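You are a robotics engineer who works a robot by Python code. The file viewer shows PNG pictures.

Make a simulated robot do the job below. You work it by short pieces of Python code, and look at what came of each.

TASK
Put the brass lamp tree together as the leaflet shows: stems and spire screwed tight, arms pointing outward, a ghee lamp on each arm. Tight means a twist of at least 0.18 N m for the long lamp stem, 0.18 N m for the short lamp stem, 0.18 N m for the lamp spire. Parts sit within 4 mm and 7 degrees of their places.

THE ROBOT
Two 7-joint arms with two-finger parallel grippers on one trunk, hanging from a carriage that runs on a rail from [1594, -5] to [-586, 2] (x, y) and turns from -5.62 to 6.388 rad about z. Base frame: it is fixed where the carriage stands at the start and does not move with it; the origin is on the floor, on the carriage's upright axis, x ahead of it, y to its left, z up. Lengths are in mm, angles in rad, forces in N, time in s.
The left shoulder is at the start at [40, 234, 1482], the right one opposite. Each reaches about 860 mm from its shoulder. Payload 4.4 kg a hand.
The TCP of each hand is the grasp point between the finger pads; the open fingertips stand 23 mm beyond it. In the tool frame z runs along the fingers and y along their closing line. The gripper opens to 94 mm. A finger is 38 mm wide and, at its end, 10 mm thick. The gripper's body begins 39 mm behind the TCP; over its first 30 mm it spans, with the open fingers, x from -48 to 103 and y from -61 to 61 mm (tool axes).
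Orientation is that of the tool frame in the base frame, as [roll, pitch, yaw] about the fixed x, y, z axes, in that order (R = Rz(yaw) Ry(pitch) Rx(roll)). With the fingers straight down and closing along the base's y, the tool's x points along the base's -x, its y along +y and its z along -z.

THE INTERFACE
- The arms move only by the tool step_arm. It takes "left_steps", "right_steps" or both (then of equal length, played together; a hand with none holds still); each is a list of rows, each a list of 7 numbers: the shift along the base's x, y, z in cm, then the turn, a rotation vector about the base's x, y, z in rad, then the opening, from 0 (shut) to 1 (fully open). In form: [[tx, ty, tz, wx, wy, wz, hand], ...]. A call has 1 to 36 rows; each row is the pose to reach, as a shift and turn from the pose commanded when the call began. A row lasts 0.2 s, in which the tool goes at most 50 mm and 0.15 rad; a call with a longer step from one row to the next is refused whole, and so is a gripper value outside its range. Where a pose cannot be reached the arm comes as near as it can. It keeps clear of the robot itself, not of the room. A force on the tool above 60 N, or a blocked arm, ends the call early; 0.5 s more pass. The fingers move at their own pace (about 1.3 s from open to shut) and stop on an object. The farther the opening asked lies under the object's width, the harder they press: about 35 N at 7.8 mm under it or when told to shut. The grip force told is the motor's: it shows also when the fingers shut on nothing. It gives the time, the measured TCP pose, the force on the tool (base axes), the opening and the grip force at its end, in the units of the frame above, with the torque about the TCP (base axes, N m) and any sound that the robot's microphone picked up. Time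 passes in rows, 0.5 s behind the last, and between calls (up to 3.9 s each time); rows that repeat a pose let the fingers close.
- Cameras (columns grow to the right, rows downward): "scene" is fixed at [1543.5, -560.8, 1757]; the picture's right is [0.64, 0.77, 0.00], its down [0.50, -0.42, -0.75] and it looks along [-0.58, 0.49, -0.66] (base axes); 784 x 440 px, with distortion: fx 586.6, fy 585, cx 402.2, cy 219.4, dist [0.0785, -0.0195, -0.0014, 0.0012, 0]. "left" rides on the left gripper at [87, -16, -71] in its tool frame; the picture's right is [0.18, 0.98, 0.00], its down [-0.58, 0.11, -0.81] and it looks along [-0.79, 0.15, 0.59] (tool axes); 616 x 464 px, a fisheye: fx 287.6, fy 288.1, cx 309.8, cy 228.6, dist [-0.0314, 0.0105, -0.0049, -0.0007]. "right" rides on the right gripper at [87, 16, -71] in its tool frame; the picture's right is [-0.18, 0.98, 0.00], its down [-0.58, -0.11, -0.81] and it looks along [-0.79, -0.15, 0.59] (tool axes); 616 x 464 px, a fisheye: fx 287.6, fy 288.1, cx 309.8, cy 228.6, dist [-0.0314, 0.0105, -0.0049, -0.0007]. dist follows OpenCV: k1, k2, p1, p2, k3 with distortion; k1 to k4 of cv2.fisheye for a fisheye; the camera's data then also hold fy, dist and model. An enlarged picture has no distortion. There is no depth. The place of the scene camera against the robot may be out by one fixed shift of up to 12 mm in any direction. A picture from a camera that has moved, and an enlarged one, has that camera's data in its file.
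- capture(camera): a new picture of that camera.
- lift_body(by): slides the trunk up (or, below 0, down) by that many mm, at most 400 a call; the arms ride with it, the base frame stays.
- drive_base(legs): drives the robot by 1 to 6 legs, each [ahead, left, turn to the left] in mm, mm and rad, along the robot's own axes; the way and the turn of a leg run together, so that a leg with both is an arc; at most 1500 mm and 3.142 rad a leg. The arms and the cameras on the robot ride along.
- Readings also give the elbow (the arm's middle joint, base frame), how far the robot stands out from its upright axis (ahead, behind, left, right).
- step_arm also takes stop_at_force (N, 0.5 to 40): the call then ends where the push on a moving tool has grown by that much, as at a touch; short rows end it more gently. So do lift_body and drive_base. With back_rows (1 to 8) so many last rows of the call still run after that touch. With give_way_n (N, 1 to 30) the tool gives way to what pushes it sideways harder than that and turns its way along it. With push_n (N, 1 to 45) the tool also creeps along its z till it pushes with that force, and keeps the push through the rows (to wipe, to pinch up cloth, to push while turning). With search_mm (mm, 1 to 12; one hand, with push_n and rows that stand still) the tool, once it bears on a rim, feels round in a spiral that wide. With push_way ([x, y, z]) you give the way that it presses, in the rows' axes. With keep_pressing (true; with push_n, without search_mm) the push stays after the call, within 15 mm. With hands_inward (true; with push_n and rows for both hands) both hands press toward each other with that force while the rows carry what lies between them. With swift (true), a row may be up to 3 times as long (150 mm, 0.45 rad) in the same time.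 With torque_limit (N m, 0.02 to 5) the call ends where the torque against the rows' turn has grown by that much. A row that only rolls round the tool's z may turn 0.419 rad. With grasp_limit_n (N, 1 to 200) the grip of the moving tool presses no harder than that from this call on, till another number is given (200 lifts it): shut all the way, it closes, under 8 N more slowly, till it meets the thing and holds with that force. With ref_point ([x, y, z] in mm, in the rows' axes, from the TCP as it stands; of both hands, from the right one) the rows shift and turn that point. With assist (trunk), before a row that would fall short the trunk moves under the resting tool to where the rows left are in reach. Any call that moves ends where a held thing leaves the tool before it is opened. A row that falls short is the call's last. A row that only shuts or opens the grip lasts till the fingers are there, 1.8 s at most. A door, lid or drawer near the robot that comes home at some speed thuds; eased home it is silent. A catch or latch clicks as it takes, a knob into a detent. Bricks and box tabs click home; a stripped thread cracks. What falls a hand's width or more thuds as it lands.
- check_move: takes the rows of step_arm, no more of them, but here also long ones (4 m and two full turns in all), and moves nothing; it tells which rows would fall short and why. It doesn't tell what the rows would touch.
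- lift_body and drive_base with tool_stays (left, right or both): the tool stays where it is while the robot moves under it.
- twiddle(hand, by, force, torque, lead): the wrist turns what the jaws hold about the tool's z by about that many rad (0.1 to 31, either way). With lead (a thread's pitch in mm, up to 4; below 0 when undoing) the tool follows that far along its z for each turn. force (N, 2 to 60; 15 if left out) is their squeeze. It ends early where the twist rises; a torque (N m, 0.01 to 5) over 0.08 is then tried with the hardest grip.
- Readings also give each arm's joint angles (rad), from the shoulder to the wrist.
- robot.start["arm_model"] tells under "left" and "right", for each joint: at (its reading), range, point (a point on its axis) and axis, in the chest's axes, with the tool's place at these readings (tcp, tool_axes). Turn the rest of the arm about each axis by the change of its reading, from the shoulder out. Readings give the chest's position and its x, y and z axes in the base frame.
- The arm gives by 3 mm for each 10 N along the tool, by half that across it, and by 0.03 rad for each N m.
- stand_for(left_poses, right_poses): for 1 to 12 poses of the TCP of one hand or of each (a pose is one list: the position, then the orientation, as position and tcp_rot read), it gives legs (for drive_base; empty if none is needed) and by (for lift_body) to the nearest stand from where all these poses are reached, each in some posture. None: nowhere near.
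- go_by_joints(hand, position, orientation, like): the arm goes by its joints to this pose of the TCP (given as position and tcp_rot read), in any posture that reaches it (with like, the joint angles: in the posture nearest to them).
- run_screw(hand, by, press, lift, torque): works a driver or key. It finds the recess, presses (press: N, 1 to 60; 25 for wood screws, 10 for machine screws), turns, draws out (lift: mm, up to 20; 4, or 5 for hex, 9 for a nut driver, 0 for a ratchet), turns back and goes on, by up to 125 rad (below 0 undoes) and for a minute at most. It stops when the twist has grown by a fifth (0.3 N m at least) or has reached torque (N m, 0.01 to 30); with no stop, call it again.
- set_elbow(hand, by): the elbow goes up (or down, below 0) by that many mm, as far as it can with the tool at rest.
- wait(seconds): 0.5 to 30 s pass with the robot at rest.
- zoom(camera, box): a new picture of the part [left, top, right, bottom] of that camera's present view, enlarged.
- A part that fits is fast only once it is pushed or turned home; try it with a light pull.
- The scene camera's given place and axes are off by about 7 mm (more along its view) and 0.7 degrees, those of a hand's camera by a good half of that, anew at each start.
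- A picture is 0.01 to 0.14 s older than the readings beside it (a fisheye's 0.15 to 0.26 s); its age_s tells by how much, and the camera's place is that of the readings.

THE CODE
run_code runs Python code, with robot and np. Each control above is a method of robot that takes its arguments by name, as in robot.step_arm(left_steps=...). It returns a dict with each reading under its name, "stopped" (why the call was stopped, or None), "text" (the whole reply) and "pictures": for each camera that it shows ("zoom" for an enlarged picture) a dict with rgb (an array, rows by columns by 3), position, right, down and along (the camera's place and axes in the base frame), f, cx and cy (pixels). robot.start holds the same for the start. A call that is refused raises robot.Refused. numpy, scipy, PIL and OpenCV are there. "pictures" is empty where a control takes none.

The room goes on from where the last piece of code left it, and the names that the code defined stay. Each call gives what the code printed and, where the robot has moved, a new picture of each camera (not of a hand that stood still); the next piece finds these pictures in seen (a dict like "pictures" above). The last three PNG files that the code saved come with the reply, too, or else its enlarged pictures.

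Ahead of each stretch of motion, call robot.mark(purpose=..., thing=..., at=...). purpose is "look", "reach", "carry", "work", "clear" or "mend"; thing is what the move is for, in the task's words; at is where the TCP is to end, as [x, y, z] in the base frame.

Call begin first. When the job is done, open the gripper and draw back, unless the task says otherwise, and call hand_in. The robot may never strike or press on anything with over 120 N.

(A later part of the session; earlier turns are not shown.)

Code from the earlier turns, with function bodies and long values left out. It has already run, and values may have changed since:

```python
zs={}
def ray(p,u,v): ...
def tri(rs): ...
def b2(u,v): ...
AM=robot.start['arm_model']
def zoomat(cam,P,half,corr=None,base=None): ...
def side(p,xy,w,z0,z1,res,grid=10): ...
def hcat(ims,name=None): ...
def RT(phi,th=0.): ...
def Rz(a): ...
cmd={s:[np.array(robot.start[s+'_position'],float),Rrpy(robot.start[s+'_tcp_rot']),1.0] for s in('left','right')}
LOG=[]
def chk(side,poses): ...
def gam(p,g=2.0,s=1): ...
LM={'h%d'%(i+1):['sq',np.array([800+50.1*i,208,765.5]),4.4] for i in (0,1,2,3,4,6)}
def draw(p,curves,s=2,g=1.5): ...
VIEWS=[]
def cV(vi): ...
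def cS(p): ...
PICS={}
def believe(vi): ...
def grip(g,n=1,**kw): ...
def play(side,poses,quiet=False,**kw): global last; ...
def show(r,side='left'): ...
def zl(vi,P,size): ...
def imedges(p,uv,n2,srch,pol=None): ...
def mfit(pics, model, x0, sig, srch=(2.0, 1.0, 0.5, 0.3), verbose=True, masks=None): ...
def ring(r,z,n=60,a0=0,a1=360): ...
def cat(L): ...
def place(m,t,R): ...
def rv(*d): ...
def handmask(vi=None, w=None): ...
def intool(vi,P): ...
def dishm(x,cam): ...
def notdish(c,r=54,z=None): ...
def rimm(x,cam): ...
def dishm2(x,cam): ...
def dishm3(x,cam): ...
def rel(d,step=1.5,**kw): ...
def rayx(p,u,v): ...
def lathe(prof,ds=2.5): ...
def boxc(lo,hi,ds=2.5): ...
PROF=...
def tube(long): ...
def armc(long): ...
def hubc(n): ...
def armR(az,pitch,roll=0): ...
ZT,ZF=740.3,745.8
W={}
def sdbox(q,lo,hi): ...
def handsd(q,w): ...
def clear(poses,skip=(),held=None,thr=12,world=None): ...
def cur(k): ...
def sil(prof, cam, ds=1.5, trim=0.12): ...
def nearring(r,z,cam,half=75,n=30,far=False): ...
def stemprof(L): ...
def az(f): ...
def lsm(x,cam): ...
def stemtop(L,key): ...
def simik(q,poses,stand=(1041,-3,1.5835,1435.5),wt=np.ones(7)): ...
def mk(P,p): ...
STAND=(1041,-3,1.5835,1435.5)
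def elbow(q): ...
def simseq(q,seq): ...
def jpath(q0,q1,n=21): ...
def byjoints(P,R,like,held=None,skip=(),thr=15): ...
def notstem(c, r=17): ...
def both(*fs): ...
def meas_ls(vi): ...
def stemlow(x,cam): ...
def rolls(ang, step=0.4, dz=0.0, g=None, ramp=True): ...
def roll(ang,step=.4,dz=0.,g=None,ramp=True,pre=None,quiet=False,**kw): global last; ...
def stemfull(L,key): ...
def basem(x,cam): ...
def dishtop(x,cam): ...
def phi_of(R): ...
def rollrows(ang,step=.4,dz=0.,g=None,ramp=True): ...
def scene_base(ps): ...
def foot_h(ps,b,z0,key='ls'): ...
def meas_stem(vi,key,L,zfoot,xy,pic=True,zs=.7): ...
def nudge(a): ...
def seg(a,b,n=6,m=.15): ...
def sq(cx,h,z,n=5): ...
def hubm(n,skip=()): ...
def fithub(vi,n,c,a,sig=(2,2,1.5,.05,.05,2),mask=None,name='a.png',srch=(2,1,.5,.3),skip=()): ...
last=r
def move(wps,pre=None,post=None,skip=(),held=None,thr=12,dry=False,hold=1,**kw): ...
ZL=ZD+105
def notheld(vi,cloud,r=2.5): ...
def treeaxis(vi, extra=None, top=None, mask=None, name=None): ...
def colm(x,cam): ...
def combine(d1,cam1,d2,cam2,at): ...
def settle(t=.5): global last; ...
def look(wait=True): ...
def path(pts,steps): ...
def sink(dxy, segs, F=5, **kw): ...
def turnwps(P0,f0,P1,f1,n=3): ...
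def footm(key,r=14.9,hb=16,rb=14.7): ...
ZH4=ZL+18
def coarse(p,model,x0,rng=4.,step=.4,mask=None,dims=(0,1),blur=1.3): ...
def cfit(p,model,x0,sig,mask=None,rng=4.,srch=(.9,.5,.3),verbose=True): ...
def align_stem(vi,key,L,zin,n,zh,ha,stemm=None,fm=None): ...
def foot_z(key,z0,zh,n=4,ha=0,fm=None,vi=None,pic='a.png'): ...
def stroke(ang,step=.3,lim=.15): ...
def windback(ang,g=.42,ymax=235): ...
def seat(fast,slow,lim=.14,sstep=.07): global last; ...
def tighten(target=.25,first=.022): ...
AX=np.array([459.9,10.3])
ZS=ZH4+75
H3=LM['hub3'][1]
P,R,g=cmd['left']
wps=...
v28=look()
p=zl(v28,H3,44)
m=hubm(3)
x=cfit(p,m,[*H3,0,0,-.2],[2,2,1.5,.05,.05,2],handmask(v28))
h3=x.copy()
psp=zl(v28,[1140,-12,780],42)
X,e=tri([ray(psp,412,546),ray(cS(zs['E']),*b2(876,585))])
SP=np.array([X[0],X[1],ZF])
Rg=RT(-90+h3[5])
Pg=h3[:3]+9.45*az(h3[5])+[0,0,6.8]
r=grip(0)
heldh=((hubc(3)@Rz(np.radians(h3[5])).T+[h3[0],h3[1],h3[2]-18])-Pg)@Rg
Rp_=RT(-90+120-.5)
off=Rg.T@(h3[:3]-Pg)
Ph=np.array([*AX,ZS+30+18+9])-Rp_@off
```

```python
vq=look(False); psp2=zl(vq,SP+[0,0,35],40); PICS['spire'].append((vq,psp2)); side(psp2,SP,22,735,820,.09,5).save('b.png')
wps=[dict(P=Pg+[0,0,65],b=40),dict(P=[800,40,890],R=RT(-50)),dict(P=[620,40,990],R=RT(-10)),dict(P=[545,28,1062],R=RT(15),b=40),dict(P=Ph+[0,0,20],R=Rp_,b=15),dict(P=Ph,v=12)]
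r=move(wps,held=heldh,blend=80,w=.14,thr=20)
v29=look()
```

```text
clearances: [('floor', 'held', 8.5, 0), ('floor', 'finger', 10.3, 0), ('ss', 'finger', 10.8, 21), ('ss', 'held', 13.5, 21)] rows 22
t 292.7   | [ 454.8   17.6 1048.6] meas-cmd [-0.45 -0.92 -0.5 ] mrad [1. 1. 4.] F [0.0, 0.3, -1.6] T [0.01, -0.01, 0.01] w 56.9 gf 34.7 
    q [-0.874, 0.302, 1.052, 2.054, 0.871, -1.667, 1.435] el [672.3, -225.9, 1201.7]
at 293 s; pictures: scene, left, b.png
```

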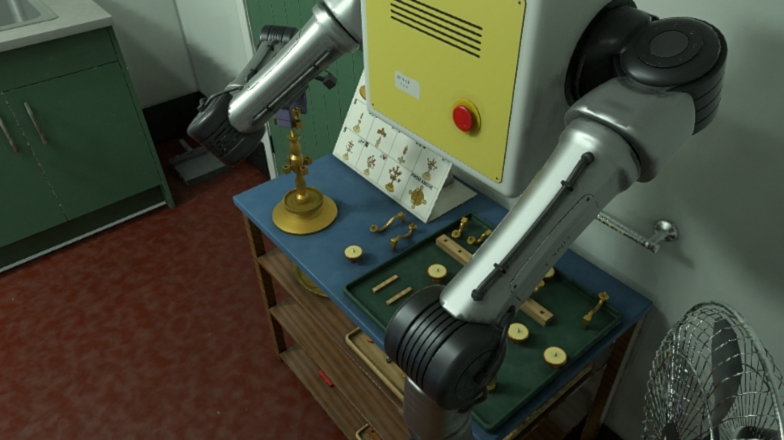

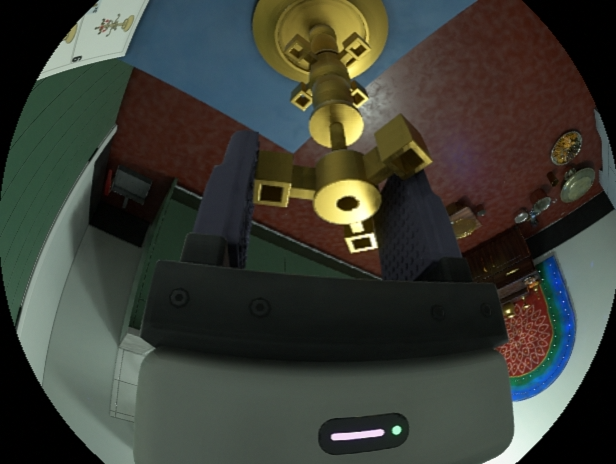

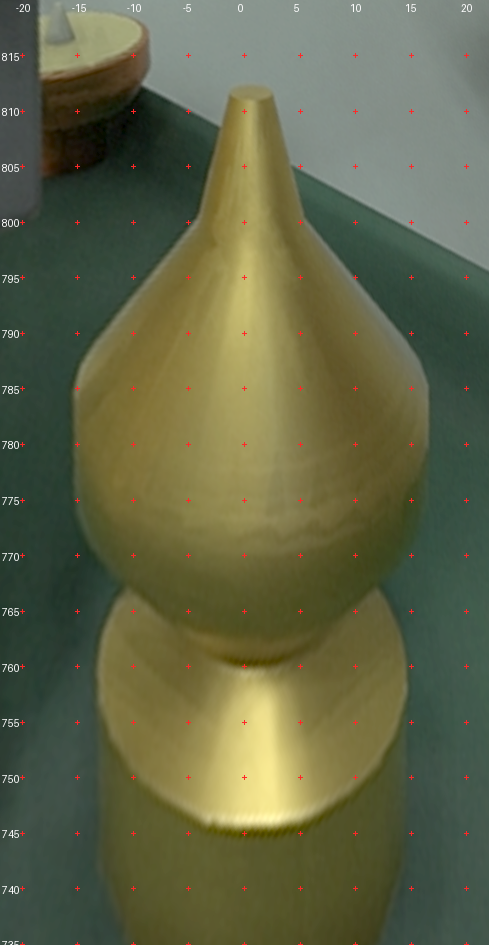

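```python
PROF['spire']=[(13.9,0),(13.9,15),(7,21.5),(15.9,32),(15.9,38),(4.5,54),(2,66),(0,66)]
V=VIEWS[v29]; c=V['P']+V['R']@off; ph=zl(v29,c,46); m=hubm(3); xh=cfit(ph,m,[*c,0,0,119.5],[2,2,2,1,1,2],handmask(v29)); print(intool(v29,xh[:3]))
hc=((hubc(3)-[0,0,18])@Rz(np.radians(xh[5])).T+xh[:3]-V['P'])@V['R']; mk=both(handmask(v29),notheld(v29,hc))
pc=zl(v29,[*AX,ZS],32)
def colm2(x,cam):
    c=cam-x[:3]; return place(cat([nearring(14.9,0,c,155,60),nearring(14.9,-5,c,70,20),sil([(3.9,3),(3.9,26)],c)]),x[:3],np.eye(3))
xc=cfit(pc,colm2,[*AX,ZS],[2,2,1],mk); print('hub - collar',xh[:3]-xc)
p4=zl(v29,[*AX,ZH4],48); x4=cfit(p4,hubm(4),[*AX,ZH4,0,0,-1],[2,2,1,.05,.05,2],both(mk,notstem(np.array([*AX,ZH4+20]),16))); print('hub3 - hub4',xh[:3]-x4[:3],xh[5]-120,x4[5])
ps=zoomat('scene',[460,10,1010],36,cS); xcs=cfit(ps,colm2,[*AX,ZS],[1,1,.05],mk,2); xs=cfit(ps,m,[*(xcs+xh[:3]-xc),xh[3],xh[4],xh[5]],[1,1,.05,.05,.05,.5],handmask(v29),2)
print(xs[:3]-xcs,combine(xh[:3]-xc,ph['position'],xs[:3]-xcs,ps['position'],xc))
hcat([draw(ph,[m(xh,0)[0]],1),draw(pc,[colm2(xc,pc['position'])[0]],1),draw(ps,[m(xs,0)[0],colm2(xcs,ps['position'])[0]],2).crop((500,130,1116,746))],'a.png')
```

```text
fit [ 459.31    8.73 1042.57   -0.35   -0.85  119.67] +- [0.09 0.11 0.13 0.16 0.2  0.15] n 173 inl 0.73
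[-0.59  9.34  7.37]
fit [458.84   9.03 986.08] +- [0.07 0.08 0.18] n 98 inl 1.0
hub - collar [ 0.47 -0.3  56.48]
fit [457.99   8.44 910.07   0.     0.    -1.06] +- [0.08 0.09 0.28 0.05 0.05 0.09] n 147 inl 0.49
hub3 - hub4 [  1.32   0.29 132.49] -0.326888048696901 -1.0613873002411218
fit [460.32  10.7  985.3 ] +- [0.13 0.09 0.05] n 100 inl 0.85
fit [ 461.31   10.39 1041.78   -0.34   -0.84  119.53] +- [0.16 0.13 0.05 0.05 0.05 0.25] n 97 inl 0.81
[ 0.99 -0.31 56.48] (array([ 0.62, -0.12]), [np.float64(56.82349465765937), np.float64(56.22744033748375)])
at 293 s; pictures: a.png
```

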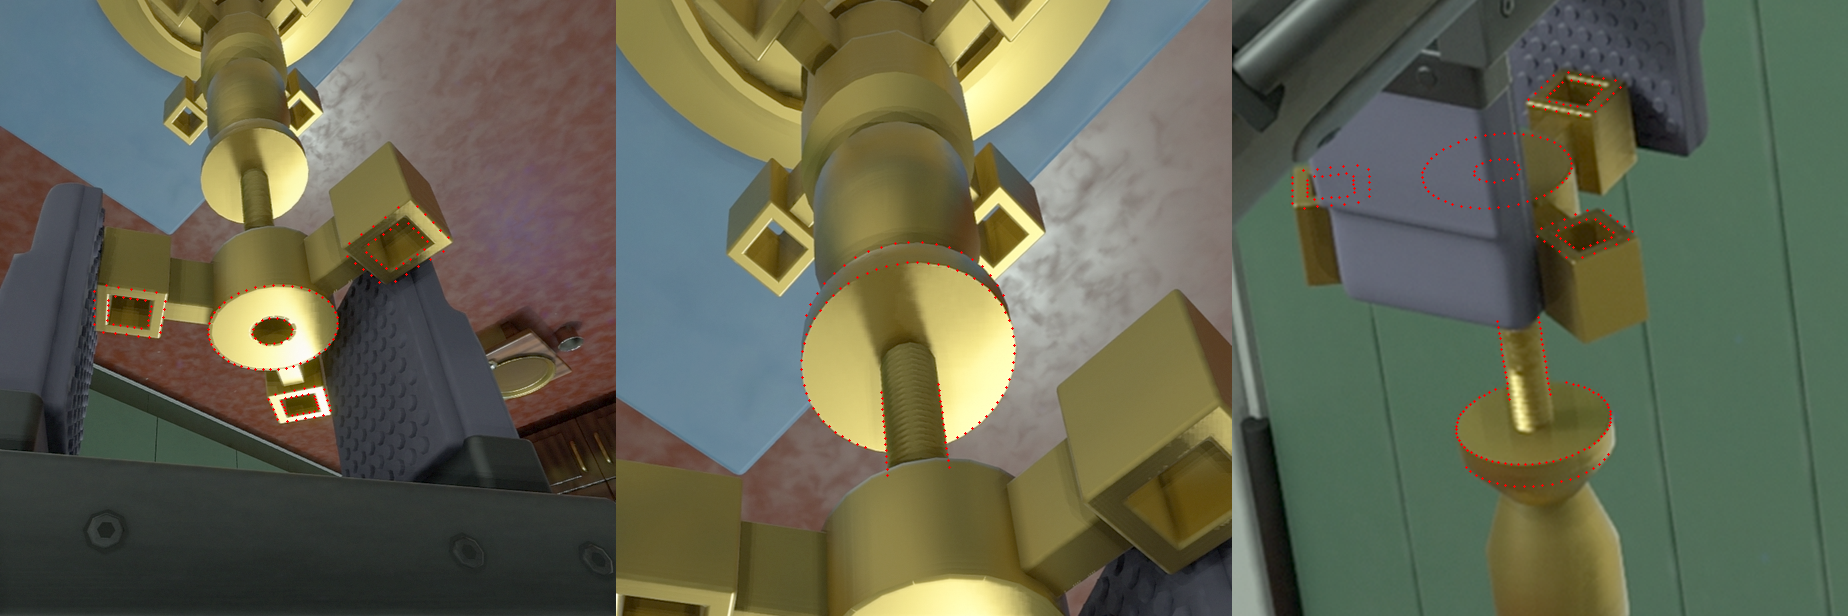

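```python
r=sink([-.7,.15,-4],[(3,3),(5,1.0),(23,2.5),(6,.8)],F=6)
```

```text
t 299.4 STOP: stopped in row 27 (left hand): the force on the tool changed by as much as was asked; the commanded pose now lies on the row's line, as far along as the tool got | [ 454.4   17.7 1010.4] meas-cmd [-0.19 -0.97 -0.  ] mrad [1. 1. 4.] F [-0.1, 0.2, 1.1] T [0.03, -0.03, 0.03] w 56.9 gf 34.7 
    q [-0.838, 0.284, 0.988, 1.972, 0.812, -1.59, 1.396] el [680.3, -215.3, 1187.1]
    went -38.7
at 299 s; pictures: scene, left
```

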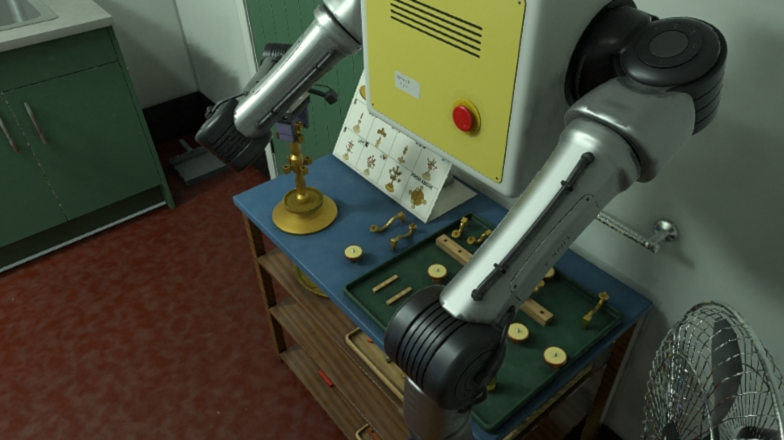

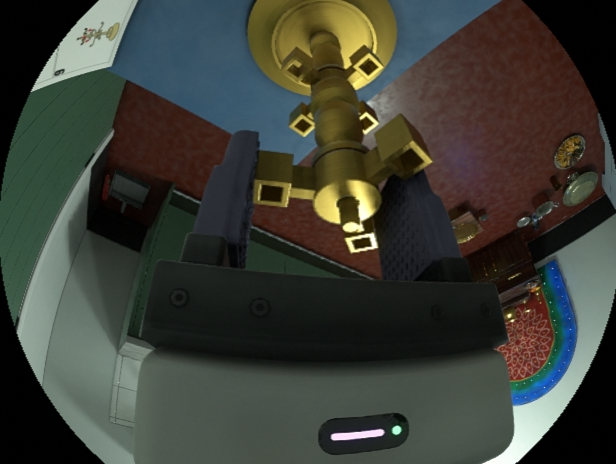

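```python
ZH3=ZS+18; W['hub3']=hubc(3)@Rz(np.radians(-.5)).T+[460.3,10.6,ZS]; W['spire']=lathe(PROF['spire'])+SP
robot.mark(purpose='reach',thing='lamp spire',at=[float(SP[0]),float(SP[1]),784])
P,R,g=cmd['left']
wps=[dict(P=P+[0,0,52],b=15),dict(P=[560,30,1050],R=RT(15)),dict(P=[800,40,900],R=RT(-50),g=.6),dict(P=[SP[0]-20,SP[1],865],R=RT(-110),g=.52,b=30),dict(P=SP+[0,0,55],R=RT(-115),v=20)]
r=move(wps,pre=.76,blend=80,w=.14,thr=15)
v30=look()
def spm(x,cam):
    R=rv(x[3],x[4],0); c=R.T@(cam-x[:3]); pr=PROF['spire']
    return place(cat([sil(pr[0:2],c),sil(pr[3:5],c),sil(pr[5:7],c),ring(2,66,12),nearring(13.9,15,c,75,30),nearring(13.7,0,c,70,30),nearring(15.9,32,c,80,30)]),x[:3],R)
p=zl(v30,SP+[0,0,33],42); x=cfit(p,spm,[*SP,0,0],[2,2,1,.2,.2],handmask(v30),3); print(intool(v30,x[:3]),intool(v30,x[:3]+[0,0,35])); draw(p,[spm(x,p['position'])[0]]).save('a.png')
```

```text
clearances: [('hub3', 'finger', 5.2, 0), ('spire', 'finger', 6.6, 24), ('ss', 'finger', 11.1, 0)] rows 26
t 305.4   | [1142.1  -12.6  800.6] meas-cmd [ 0.75  1.29 -0.2 ] mrad [-6. -6.  6.] F [0.5, 0.7, 0.2] T [-0.02, 0.04, 0.01] w 49.7 gf 0.1 
    q [-0.552, -0.124, -0.935, 1.377, -0.543, -1.175, 0.62] el [884.1, -144.1, 1112.6]
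fit [1143.17  -13.55  746.25   -0.04   -0.07] +- [0.05 0.09 0.17 0.13 0.08] n 146 inl 0.85
[-0.08 -0.61 54.97] [ 0.   -0.89 19.98]
at 306 s; pictures: scene, left, a.png
```

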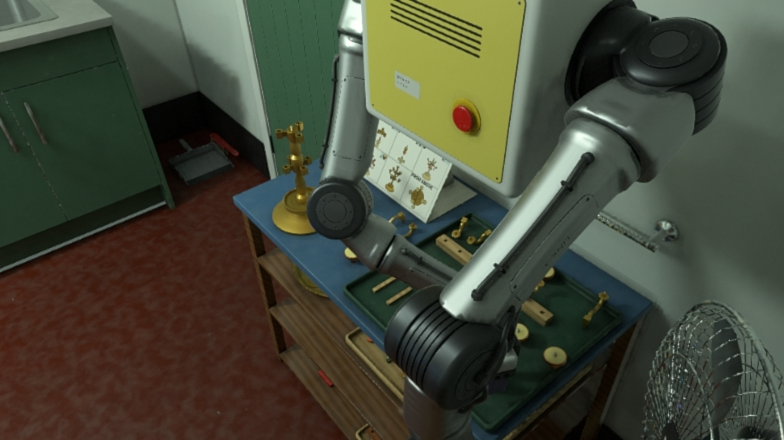

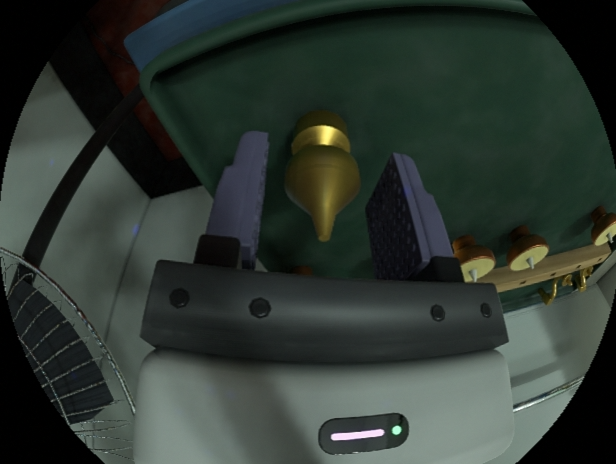

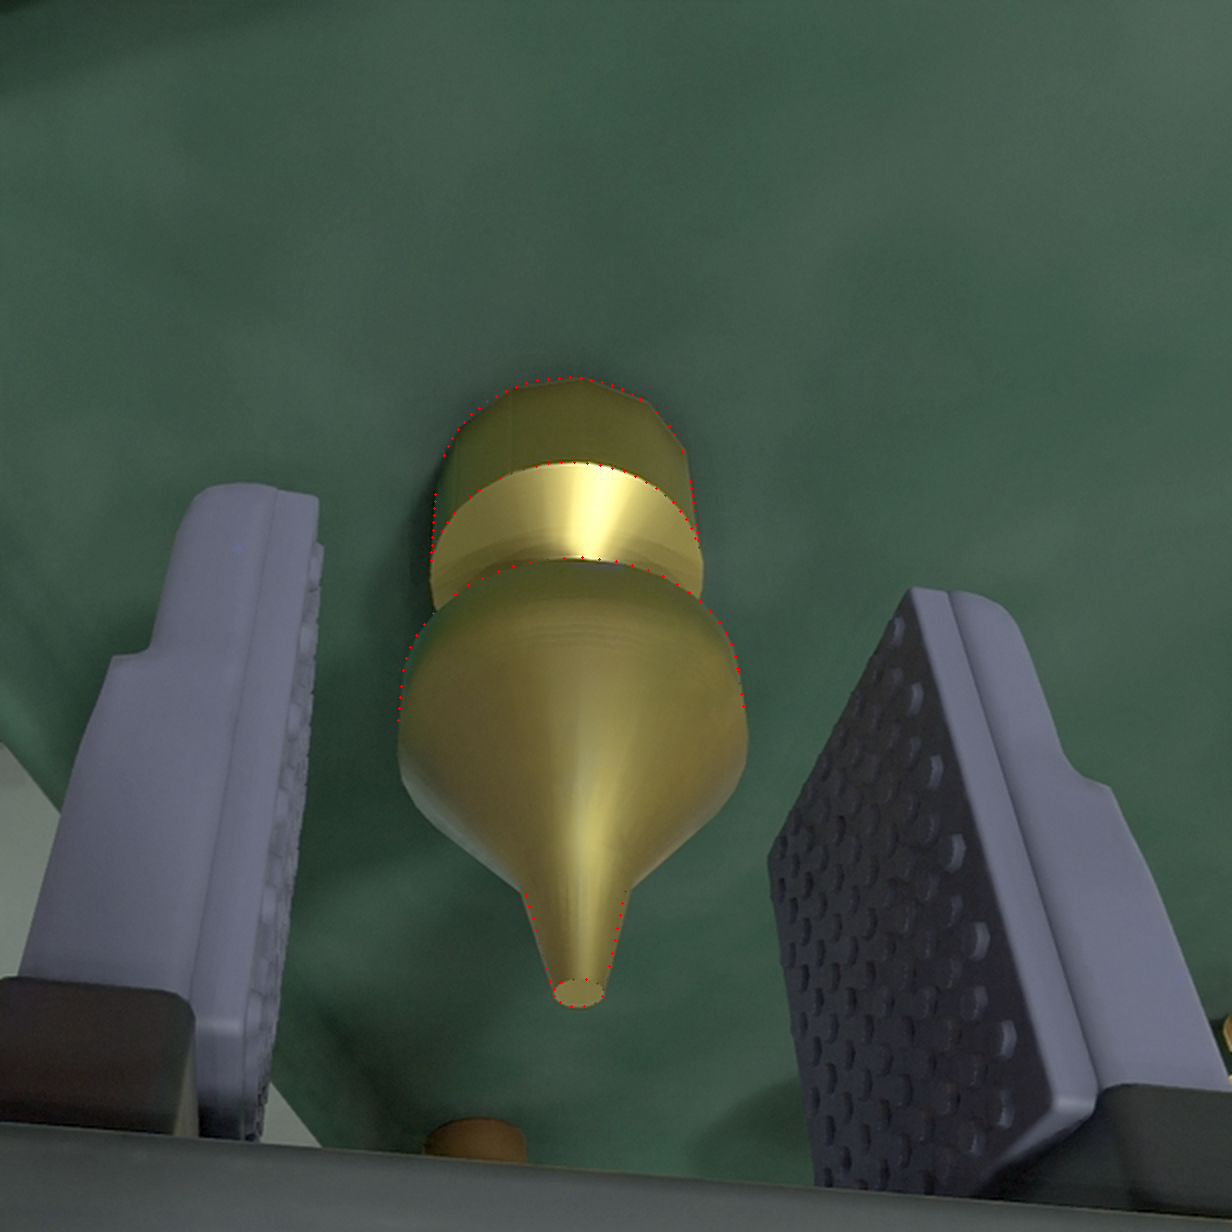

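```python
believe(v30); Pg=x[:3]+[0,0,39]
r=move([dict(P=Pg,R=RT(-115),v=9,g=.47)],post=0.,skip=['spire'])
del W['spire']; heldsp=(lathe(PROF['spire'])-[0,0,39])*[1,1,-1]
robot.mark(purpose='carry',thing='lamp spire',at=[460.4,10.7,float(ZH3+44)])
Ph=np.array([460.4,10.7,ZH3+12+39+7])
wps=[dict(P=Pg+[-5,0,65],R=RT(-108),b=40),dict(P=[820,40,895],R=RT(-50)),dict(P=[630,40,1000],R=RT(-5)),dict(P=[550,28,1072],R=RT(18),b=40),dict(P=Ph+[0,0,20],R=RT(35),b=15),dict(P=Ph,v=12)]
if 29<r['left_gripper_width']<33:
    r=move(wps,held=heldsp,blend=80,w=.14,thr=20); print(r.get("left joints allow a turn about the tool's z of"))
    v31=look()
    def spfull(x,cam):
        R=rv(x[3],x[4],0); return spm(x,cam)
    fsp=footm('spire',13.9,15,13.7)
    d,h,x,t=align_stem(v31,'spire',35,39,3,ZH3,-.4,stemm=spm,fm=fsp)
```

```text
clearances: [] rows 3
t 307.3   | [1141.8  -13.9  783.6] meas-cmd [-1.37 -0.35 -1.65] mrad [ 1.  4. -1.] F [-0.3, 0.6, 0.6] T [0.01, -0.04, 0.01] w 31.3 gf 34.7 
    q [-0.513, -0.129, -0.951, 1.297, -0.539, -1.14, 0.66] el [883.2, -130.0, 1107.0]
  clearances: [('floor', 'held', 8.5, 0), ('ss', 'held', 11.7, 23), ('hub3', 'held', 19.0, 23)] rows 24
t 312.5   | [ 458.7   10.9 1059.1] meas-cmd [-1.7  0.2 -2.2] mrad [-4. -8.  3.] F [0.4, -0.2, -1.7] T [0.0, -0.03, -0.02] w 31.4 gf 34.3 
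    q [-0.85, 0.269, 1.105, 2.082, 0.864, -1.733, 1.494] el [681.0, -222.9, 1193.1]
[4.712, -1.745]
fit [ 458.07    9.04 1021.44   -0.15    0.17] +- [0.14 0.2  0.39 0.18 0.13] n 94 inl 0.77
  foot in tool [-1.29 -0.17 38.63] top [-1.06  0.1   3.63]
fit [ 460.37   10.48 1003.3     0.      0.     -0.84] +- [0.12 0.09 0.05 0.05 0.05 0.19] n 168 inl 0.92
fit [ 458.03    9.53 1002.61    0.      0.     -0.42] +- [0.08 0.08 0.19 0.05 0.05 0.11] n 99 inl 0.56
fit [ 459.73   10.93 1022.14] +- [0.19 0.13 0.05] n 51 inl 0.88
  hand [ 0.04 -0.49 18.84] scene [-0.64  0.45 18.84] combined [ 0.38 -0.09] [19.61 19.53] hub angle -0.42 -0.84
at 313 s; pictures: scene, left, a.png
```

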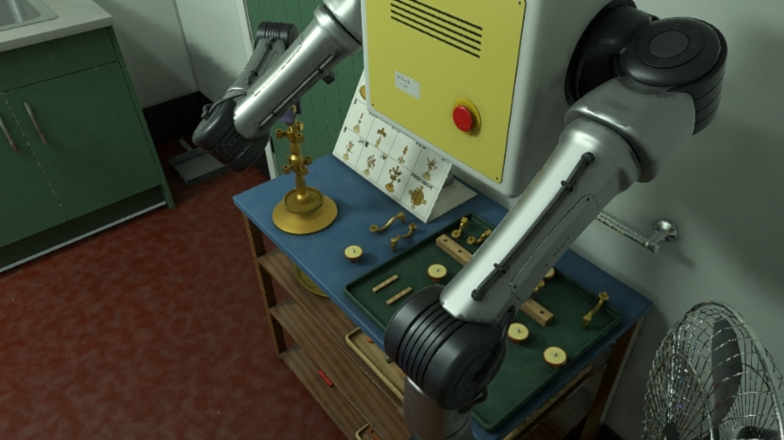

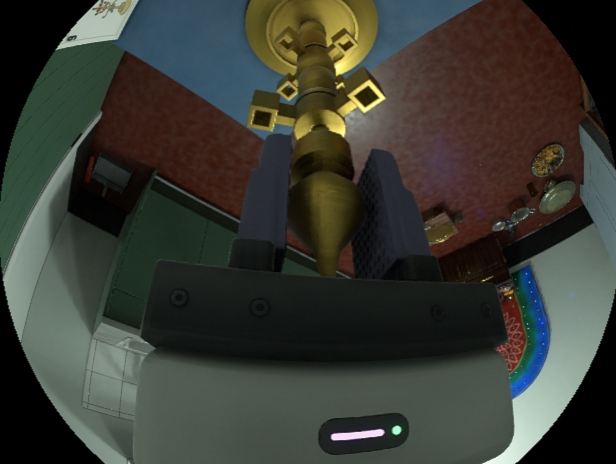

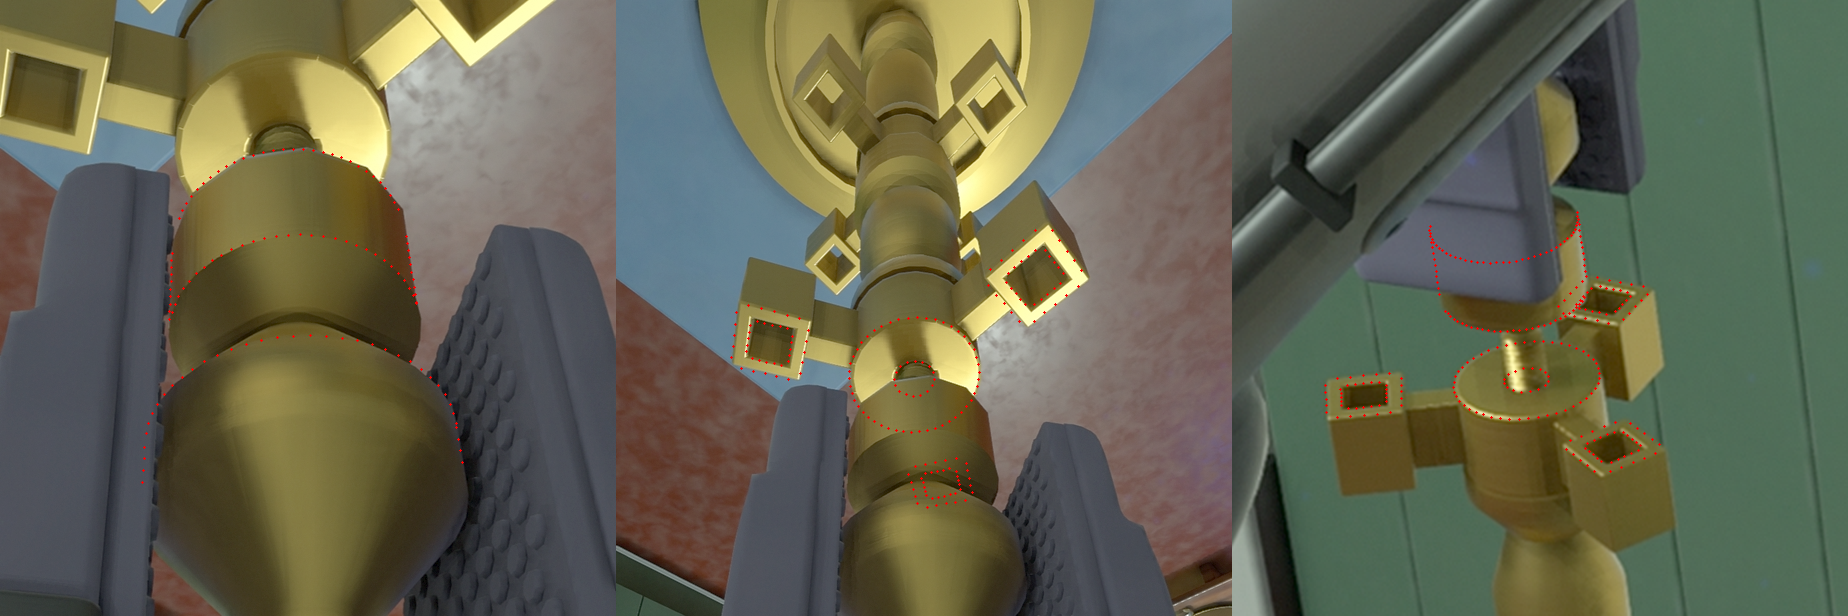

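```python
import inspect
r=sink([-.35,.1,-3],[(3,2.2),(12,.9)],F=6)
print(cmd['left'][0])
```

```text
t 317.1 STOP: stopped in row 18 (left hand): the force on the tool changed by as much as was asked; the commanded pose now lies on the row's line, as far along as the tool got | [ 458.6    9.5 1045.1] meas-cmd [-1.48 -1.29  0.02] mrad [-5. -8.  1.] F [4.0, 0.5, -0.5] T [0.01, -0.02, 0.01] w 31.4 gf 35.0 
    q [-0.84, 0.262, 1.08, 2.054, 0.843, -1.707, 1.478] el [686.0, -223.5, 1188.8]
    went -14.3
[ 460.05   10.8  1047.  ]
at 317 s; pictures: scene, left
```

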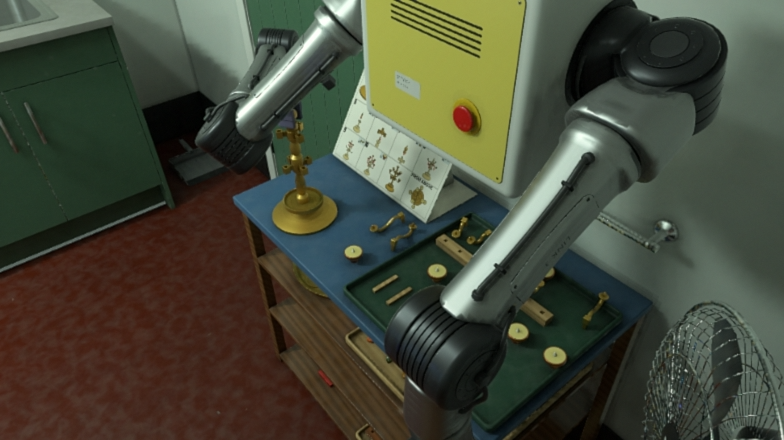

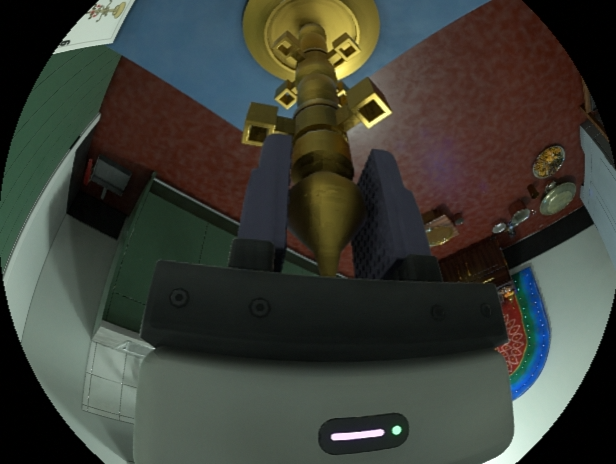

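```python
print(PROF['spire'])
g_,xh=foot_z('spire',ZH3+5,ZH3,n=3,ha=-.5,fm=fsp)
for r in LOG[-4:]: print(r.get('t'),r['left_position'],r['left_force'],r['left_torque'])
```

```text
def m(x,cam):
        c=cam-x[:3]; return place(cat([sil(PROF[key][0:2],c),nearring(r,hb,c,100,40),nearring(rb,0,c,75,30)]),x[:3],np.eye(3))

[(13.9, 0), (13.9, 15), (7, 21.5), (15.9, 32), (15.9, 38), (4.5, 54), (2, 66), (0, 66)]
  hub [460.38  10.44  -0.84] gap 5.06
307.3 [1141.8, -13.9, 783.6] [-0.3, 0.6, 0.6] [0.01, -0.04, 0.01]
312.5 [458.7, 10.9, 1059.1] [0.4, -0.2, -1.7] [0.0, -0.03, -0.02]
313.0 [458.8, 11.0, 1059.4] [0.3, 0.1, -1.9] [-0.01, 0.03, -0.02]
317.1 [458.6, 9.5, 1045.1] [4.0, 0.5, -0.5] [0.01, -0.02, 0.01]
at 317 s; pictures: a.png
```

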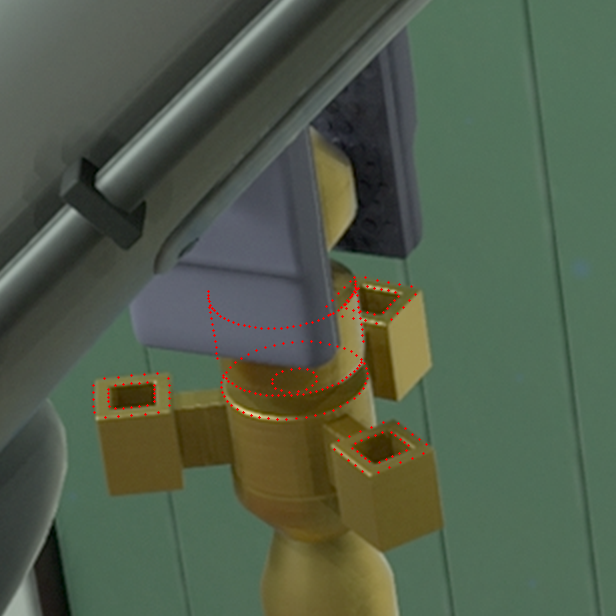

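```python
robot.mark(purpose='work',thing='lamp spire',at=[459.5,10.2,1041])
P,R,g=cmd['left']
r=play('left',[(P,R,.42),(P+[-.5,-.55,0],R,.42)])
vi=look(); print(vi)
```

```text
t 318.1   | [ 457.3   10.5 1045.2] meas-cmd [-2.25  0.25 -1.8 ] mrad [-1. -3.  3.] F [0.1, 0.8, 0.0] T [-0.03, 0.04, 0.0] w 39.0 gf 0.0 
    q [-0.84, 0.258, 1.082, 2.054, 0.84, -1.698, 1.475] el [686.4, -223.6, 1185.7]
42
at 319 s; pictures: scene, left
```

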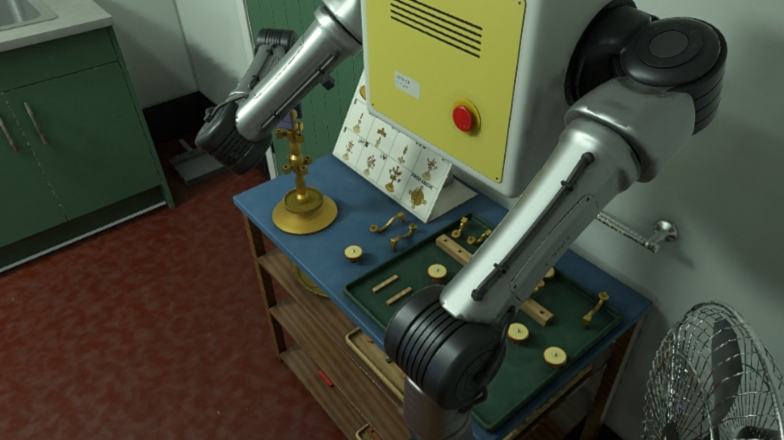

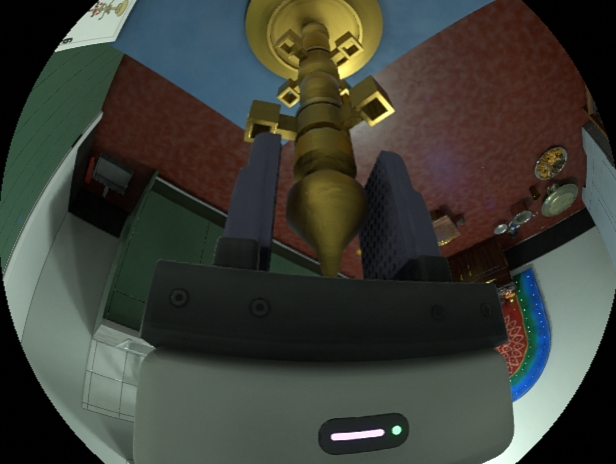

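```python
V=VIEWS[vi]; c0=V['P']+V['R']@np.array([0,0,38.])
p=zl(vi,V['P']+V['R']@np.array([0,0,18.]),40)
x=cfit(p,spm,[*c0,0,0],[1.5,1.5,1.5,.01,.01],handmask(vi),3)
print('foot in tool',intool(vi,x[:3]),'bulb',intool(vi,x[:3]+rv(x[3],x[4],0)@[0,0,35]))
draw(p,[spm(x,p['position'])[0]],1).save('a.png')
```

```text
fit [ 457.99    8.65 1007.81    0.      0.  ] +- [0.13 0.14 0.26 0.01 0.01] n 127 inl 0.77
foot in tool [ 0.3   0.44 38.36] bulb [0.34 0.56 3.36]
at 319 s; pictures: a.png
```

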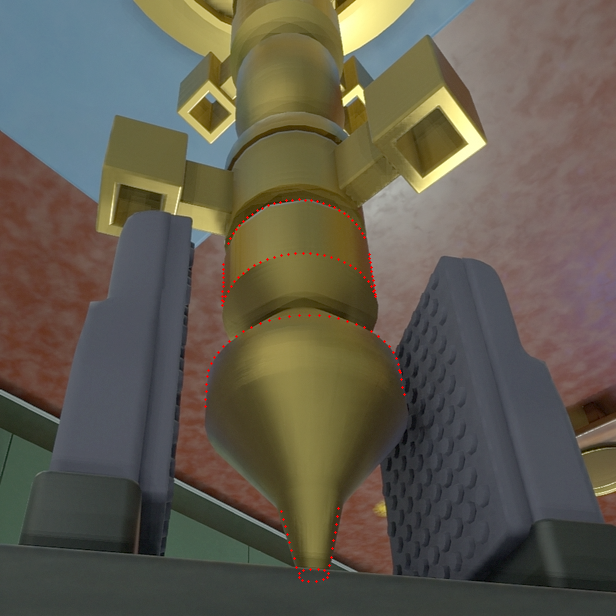

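```python
P,R,g=cmd['left']; P2=P+R@np.array([.25,.4,0])
r=play('left',[(P2,R,g),(P2,R,0.),(P2+[0,0,-.6],R,0.),(P2+[0,0,-1.2],R,0.)],grasp_limit_n=18)
rows,ps=rollrows(4.35,.3,dz=-4.35*1.25/6.283); print(chk('left',ps))
qs=simik(last['left_joint angles'],ps,STAND); print(np.array([elbow(q) for q in qs])[::3], qs[-1])
```

```text
t 320.0   | [ 457.8    8.4 1045.8] meas-cmd [-2.18 -1.67  0.  ] mrad [-1. -3.  3.] F [0.0, -1.2, 3.2] T [0.0, -0.02, -0.01] w 31.5 gf 17.0 
    q [-0.841, 0.258, 1.086, 2.054, 0.841, -1.698, 1.473] el [686.4, -223.6, 1185.7]
left hand would fall short: row 12, 13, 14, 15 (row 12: joint 6, 7 at its end (1 is at the shoulder); short by 2.0 mm and 0.96 rad; another posture of the arm reaches the last pose; with assist the robot looks for a place from which the rows are in reach)
[[ 682.9  -228.88 1197.03]
 [ 645.67 -254.61 1256.3 ]
 [ 637.34 -255.52 1265.67]
 [ 637.28 -255.49 1265.67]
 [ 637.24 -255.46 1265.67]
 [ 638.33 -255.97 1265.45]] [-1.09  0.41  0.95  2.06  0.99 -1.44 -2.68]
at 320 s; pictures: scene, left
```

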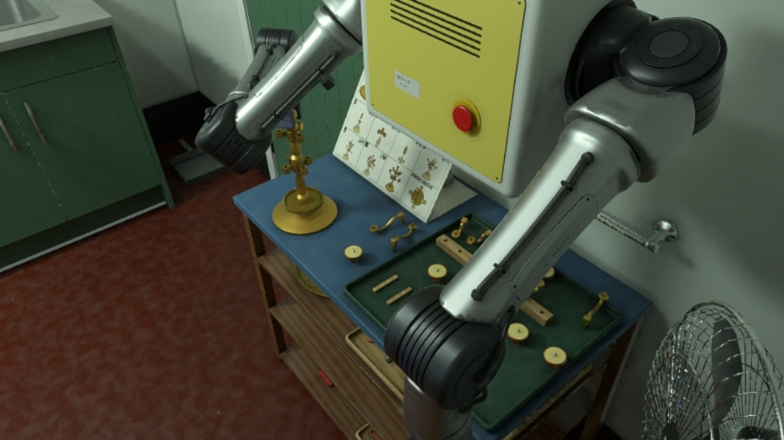

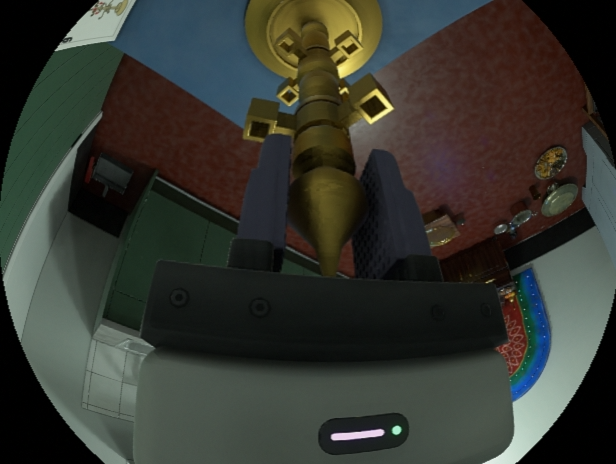

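```python
print(last['text'])
for j in robot.start['arm_model']['left']['joints'] if isinstance(robot.start['arm_model']['left'],dict) and 'joints' in robot.start['arm_model']['left'] else []: print(j)
for a in [3.0,3.2,3.4,3.6,3.9]:
    rows,ps=rollrows(a,.3); print(a,chk('left',ps))
for a in [-1,-1.3,-1.6,-2]:
    rows,ps=rollrows(a,.3); print(a,chk('left',ps))
```

```text
t: 320.0
left_position: [457.8, 8.4, 1045.8]
left_tcp_rot: [3.139, -0.002, 0.614]
left_force: [0.0, -1.2, 3.2]
left_torque: [0.0, -0.02, -0.01]
left_gripper_width: 31.5
left_gripper_force: 17.0
left_joint angles: [-0.841, 0.258, 1.086, 2.054, 0.841, -1.698, 1.473]
left_elbow: [686.4, -223.6, 1185.7]
right_position: [1156.9, -219.0, 812.2]
right_tcp_rot: [3.139, 0.872, -0.126]
right_force: [-0.7, -0.9, -0.8]
right_torque: [0.01, 0.01, -0.01]
right_gripper_width: 93.9
right_gripper_force: 0.1
right_joint angles: [-1.103, -0.016, 0.023, 1.34, -1.653, 0.881, 0.311]
right_elbow: [1273.7, -282.1, 1237.5]
left joints allow a turn about the tool's z of: [4.712, -1.92]
trunk travel left (down, up): [-573.0, 197.0]
robot x, y, heading: [1043.0, -6.7, 1.581]
stands out: [274.0, 346.0, 638.0, 292.0]
chest position: [1040.2, -3.1, 1434.8]
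chest axes: [[-0.0127, 0.9999, 0.0], [-0.9999, -0.0127, 0.0001], [0.0001, 0.0, 1.0]]
3.0 every row is in reach
3.2 left hand would fall short: row 12 (row 12: joint 6, 7 at its end (1 is at the shoulder); short by 2.0 mm and 1.065 rad; another posture of the arm reaches the last pose; with assist the robot looks for a place from which the rows are in reach)
3.4 left hand would fall short: row 12, 13 (row 12: joint 6, 7 at its end (1 is at the shoulder); short by 1.0 mm and 1.047 rad; another posture of the arm reaches the last pose; with assist the robot looks for a place from which the rows are in reach)
3.6 left hand would fall short: row 11, 12, 13 (row 11: joint 6, 7 at its end (1 is at the shoulder); short by 1.0 mm and 1.134 rad; another posture of the arm reaches the last pose; with assist the robot looks for a place from which the rows are in reach)
3.9 left hand would fall short: row 11, 12, 13, 14 (row 11: joint 6, 7 at its end (1 is at the shoulder); short by 1.0 mm and 1.134 rad; another posture of the arm reaches the last pose; with assist the robot looks for a place from which the rows are in reach)
-1 every row is in reach
-1.3 every row is in reach
-1.6 every row is in reach
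-2 every row is in reach
at 320 s; pictures: scene
```

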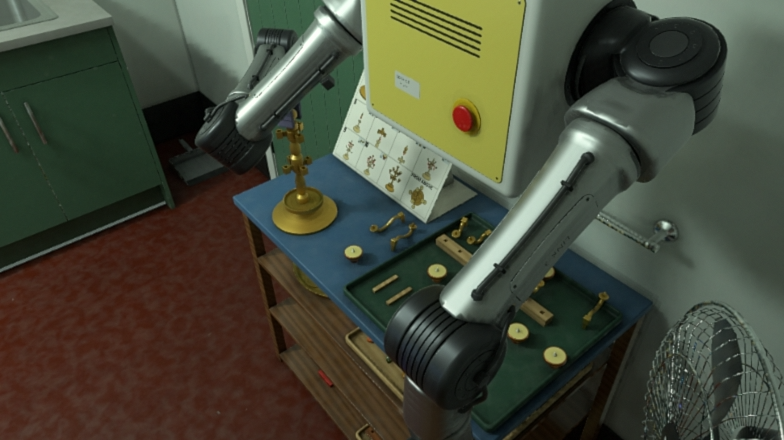

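```python
print(AM['left']['range'])
for r in LOG[-40:]:
    print(r.get('t'),r['left_position'],round(r['left_tcp_rot'][2],2),r['left_joint angles'],r['left_elbow'],r['left_gripper_width'],r['left_torque'][2],r['chest position'][2])
for a,s in [(4.3,.15),(4.3,.2),(4.3,.41)]:
    rows,ps=rollrows(a,s); print(a,s,chk('left',ps))
rows,ps=rollrows(4.3,.3)
print(simik(last['left_joint angles'],ps,STAND))
```

```text
[[-1.15192, 2.96706], [-0.40143, 2.56563], [-2.56563, 2.56563], [0.03491, 2.51327], [-2.86234, 2.86234], [-2.00713, 2.00713], [-3.00197, 3.00197]]
221.4 [457.6, 9.9, 1002.8] 0.87 [-0.848, 0.262, 0.99, 1.972, 0.81, -1.571, 1.728] [691.1, -224.9, 1185.2] 29.3 -0.02 1434.3
225.6 [459.0, 9.3, 987.9] 0.87 [-0.833, 0.255, 0.967, 1.936, 0.789, -1.541, 1.712] [690.1, -221.2, 1183.7] 29.3 -0.04 1434.3
226.1 [458.9, 9.3, 987.9] 0.87 [-0.833, 0.255, 0.967, 1.936, 0.789, -1.541, 1.712] [690.1, -221.2, 1183.7] 29.7 0.01 1435.2
229.9 [460.1, 11.2, 987.4] 2.55 [-1.037, 0.41, 0.824, 1.939, 0.913, -1.33, -2.697] [640.3, -248.5, 1246.5] 29.7 0.03 1434.9
231.0 [458.4, 9.0, 986.5] 2.56 [-1.035, 0.412, 0.822, 1.932, 0.915, -1.326, -2.693] [636.5, -245.4, 1247.8] 39.5 0.0 1435.0
234.7 [458.7, 9.6, 985.6] 1.58 [0.372, 0.084, 1.937, 1.934, -0.387, -1.85, 1.059] [744.5, 156.1, 1082.2] 39.5 -0.03 1435.1
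235.2 [458.3, 9.6, 985.7] 1.58 [0.372, 0.084, 1.936, 1.934, -0.387, -1.85, 1.058] [742.4, 155.8, 1086.4] 39.5 -0.02 1435.2
240.2 [459.1, 10.0, 985.5] 2.55 [-0.998, 0.379, 0.843, 1.934, 0.892, -1.368, -2.733] [647.4, -241.8, 1232.6] 29.7 0.03 1433.3
244.3 [459.3, 9.4, 985.2] 1.57 [0.368, 0.082, 1.93, 1.93, -0.387, -1.848, 1.061] [742.7, 157.5, 1086.9] 39.8 0.03 1434.7
249.3 [460.4, 11.0, 983.5] 2.55 [-1.002, 0.386, 0.836, 1.929, 0.892, -1.36, -2.726] [647.2, -242.2, 1234.6] 29.0 -0.02 1433.7
253.5 [459.9, 10.5, 983.5] 1.57 [0.358, 0.077, 1.925, 1.927, -0.374, -1.85, 1.077] [746.7, 152.5, 1084.0] 39.3 -0.02 1434.5
258.9 [459.1, 9.1, 983.6] 2.56 [-1.004, 0.386, 0.831, 1.925, 0.894, -1.351, -2.721] [648.3, -241.3, 1234.2] 28.9 0.0 1434.1
263.0 [459.3, 9.2, 982.9] 1.57 [0.354, 0.075, 1.92, 1.927, -0.37, -1.848, 1.082] [747.5, 152.2, 1082.5] 39.8 0.02 1434.1
269.3 [459.0, 10.5, 982.0] 3.13 [-0.883, 0.291, 0.911, 1.923, 0.812, -1.473, -2.257] [676.8, -229.3, 1195.7] 28.7 -0.1 1434.6
270.0 [459.0, 10.5, 982.0] 3.12 [-0.887, 0.295, 0.911, 1.923, 0.813, -1.47, -2.267] [675.4, -228.9, 1198.6] 28.5 0.15 1434.6
270.6 [459.0, 10.5, 982.0] 3.11 [-0.888, 0.297, 0.909, 1.923, 0.815, -1.468, -2.274] [677.6, -226.8, 1202.4] 28.5 0.19 1434.6
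271.1 [459.0, 10.5, 982.0] 3.1 [-0.89, 0.297, 0.908, 1.923, 0.815, -1.466, -2.276] [677.6, -226.8, 1202.4] 28.5 0.17 1434.6
271.7 [459.0, 10.5, 982.0] 3.1 [-0.89, 0.298, 0.908, 1.923, 0.817, -1.466, -2.279] [673.4, -228.5, 1200.0] 28.5 0.16 1434.6
272.4 [459.0, 10.5, 982.0] 3.09 [-0.892, 0.298, 0.906, 1.923, 0.819, -1.464, -2.286] [677.4, -228.3, 1199.6] 28.5 0.19 1434.6
273.0 [459.0, 10.5, 982.0] 3.08 [-0.894, 0.3, 0.904, 1.923, 0.819, -1.463, -2.292] [677.2, -228.9, 1201.3] 28.5 0.18 1434.6
273.5 [459.0, 10.5, 982.0] 3.08 [-0.895, 0.302, 0.902, 1.923, 0.819, -1.461, -2.295] [674.1, -227.0, 1200.9] 28.5 0.17 1434.6
274.1 [459.0, 10.5, 982.0] 3.07 [-0.897, 0.302, 0.902, 1.923, 0.82, -1.459, -2.299] [674.1, -227.0, 1200.9] 28.5 0.22 1434.6
274.7 [459.0, 10.5, 982.0] 3.07 [-0.899, 0.304, 0.901, 1.923, 0.822, -1.457, -2.306] [674.9, -229.9, 1203.3] 28.5 0.2 1434.6
275.8 [459.0, 10.5, 981.9] 2.95 [-0.927, 0.325, 0.881, 1.923, 0.84, -1.429, -2.395] [665.6, -233.6, 1210.2] 28.5 0.33 1434.6
284.6 [1070.9, 1.7, 809.2] -1.57 [-0.571, 0.042, -0.909, 1.593, -0.445, -1.225, 0.981] [814.7, -149.9, 1108.6] 75.7 0.01 1434.5
285.1 [1070.9, 1.7, 809.4] -1.58 [-0.571, 0.042, -0.909, 1.595, -0.445, -1.225, 0.979] [817.2, -153.0, 1111.3] 75.7 0.04 1434.5
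287.5 [1071.3, 3.9, 770.4] -1.57 [-0.522, 0.019, -0.887, 1.443, -0.421, -1.121, 0.998] [825.6, -133.6, 1100.8] 56.9 0.03 1434.5
287.8 [1071.4, 3.9, 770.4] -1.57 [-0.522, 0.019, -0.887, 1.443, -0.421, -1.119, 0.998] [825.6, -133.6, 1100.8] 56.9 0.02 1434.5
292.7 [454.8, 17.6, 1048.6] 0.52 [-0.874, 0.302, 1.052, 2.054, 0.871, -1.667, 1.435] [672.3, -225.9, 1201.7] 56.9 0.01 1434.9
293.2 [454.6, 17.8, 1049.1] 0.52 [-0.874, 0.302, 1.054, 2.054, 0.871, -1.669, 1.435] [672.3, -225.9, 1201.7] 56.9 -0.01 1434.9
299.4 [454.4, 17.7, 1010.4] 0.52 [-0.838, 0.284, 0.988, 1.972, 0.812, -1.59, 1.396] [680.3, -215.3, 1187.1] 56.9 0.03 1434.9
305.4 [1142.1, -12.6, 800.6] -2.0 [-0.552, -0.124, -0.935, 1.377, -0.543, -1.175, 0.62] [884.1, -144.1, 1112.6] 49.7 0.01 1434.7
305.9 [1142.1, -12.8, 800.8] -2.0 [-0.552, -0.124, -0.935, 1.379, -0.543, -1.176, 0.62] [884.1, -144.1, 1112.6] 49.7 0.02 1434.7
307.3 [1141.8, -13.9, 783.6] -2.01 [-0.513, -0.129, -0.951, 1.297, -0.539, -1.14, 0.66] [883.2, -130.0, 1107.0] 31.3 0.01 1435.1
312.5 [458.7, 10.9, 1059.1] 0.61 [-0.85, 0.269, 1.105, 2.082, 0.864, -1.733, 1.494] [681.0, -222.9, 1193.1] 31.4 -0.02 1434.7
313.0 [458.8, 11.0, 1059.4] 0.61 [-0.85, 0.269, 1.105, 2.084, 0.864, -1.733, 1.494] [681.0, -222.9, 1193.1] 31.4 -0.02 1434.7
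317.1 [458.6, 9.5, 1045.1] 0.61 [-0.84, 0.262, 1.08, 2.054, 0.843, -1.707, 1.478] [686.0, -223.5, 1188.8] 31.4 0.01 1434.7
318.1 [457.3, 10.5, 1045.2] 0.61 [-0.84, 0.258, 1.082, 2.054, 0.84, -1.698, 1.475] [686.4, -223.6, 1185.7] 39.0 0.0 1434.7
318.6 [457.4, 9.2, 1045.9] 0.61 [-0.84, 0.258, 1.084, 2.053, 0.841, -1.696, 1.473] [686.4, -223.6, 1185.7] 39.0 0.0 1434.7
320.0 [457.8, 8.4, 1045.8] 0.61 [-0.841, 0.258, 1.086, 2.054, 0.841, -1.698, 1.473] [686.4, -223.6, 1185.7] 31.5 -0.01 1434.8
4.3 0.15 left hand would fall short: row 22, 23, 24, 25, 26, 27, 28, 29 (row 22: joint 6, 7 at its end (1 is at the shoulder); short by 2.0 mm and 1.1 rad; another posture of the arm reaches the last pose; with assist the robot looks for a place from which the rows are in reach)
4.3 0.2 left hand would fall short: row 17, 18, 19, 20, 21, 22 (row 17: joint 6, 7 at its end (1 is at the shoulder); short by 3.0 mm and 1.047 rad; another posture of the arm reaches the last pose; with assist the robot looks for a place from which the rows are in reach)
4.3 0.41 left hand would fall short: row 9, 10, 11, 12 (row 9: joint 6, 7 at its end (1 is at the shoulder); short by 1.0 mm and 0.977 rad; another posture of the arm reaches the last pose; with assist the robot looks for a place from which the rows are in reach)
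[[-0.87  0.27  1.06  2.06  0.86 -1.67  1.36]
 [-0.94  0.31  1.03  2.06  0.9  -1.6   1.13]
 [-1.    0.34  0.99  2.06  0.94 -1.54  0.89]
 [-1.06  0.38  0.97  2.06  0.97 -1.48  0.65]
 [-1.09  0.41  0.95  2.06  0.99 -1.44  0.38]
 [-1.09  0.41  0.95  2.06  0.99 -1.43  0.1 ]
 [-1.09  0.41  0.95  2.06  0.99 -1.43 -0.19]
 [-1.09  0.41  0.95  2.06  0.99 -1.43 -0.47]
 [-1.09  0.41  0.95  2.06  0.99 -1.43 -0.76]
 [-1.09  0.41  0.95  2.06  0.99 -1.43 -1.05]
 [-1.09  0.41  0.95  2.06  0.99 -1.43 -1.33]
 [-1.09  0.41  0.95  2.06  0.99 -1.43 -1.62]
 [-1.09  0.41  0.95  2.06  0.99 -1.43 -1.91]
 [-1.09  0.41  0.95  2.06  0.99 -1.43 -2.19]
 [-1.09  0.41  0.95  2.06  0.99 -1.43 -2.48]
 [-1.09  0.41  0.95  2.06  0.99 -1.44 -2.63]]
at 320 s; pictures: scene
```

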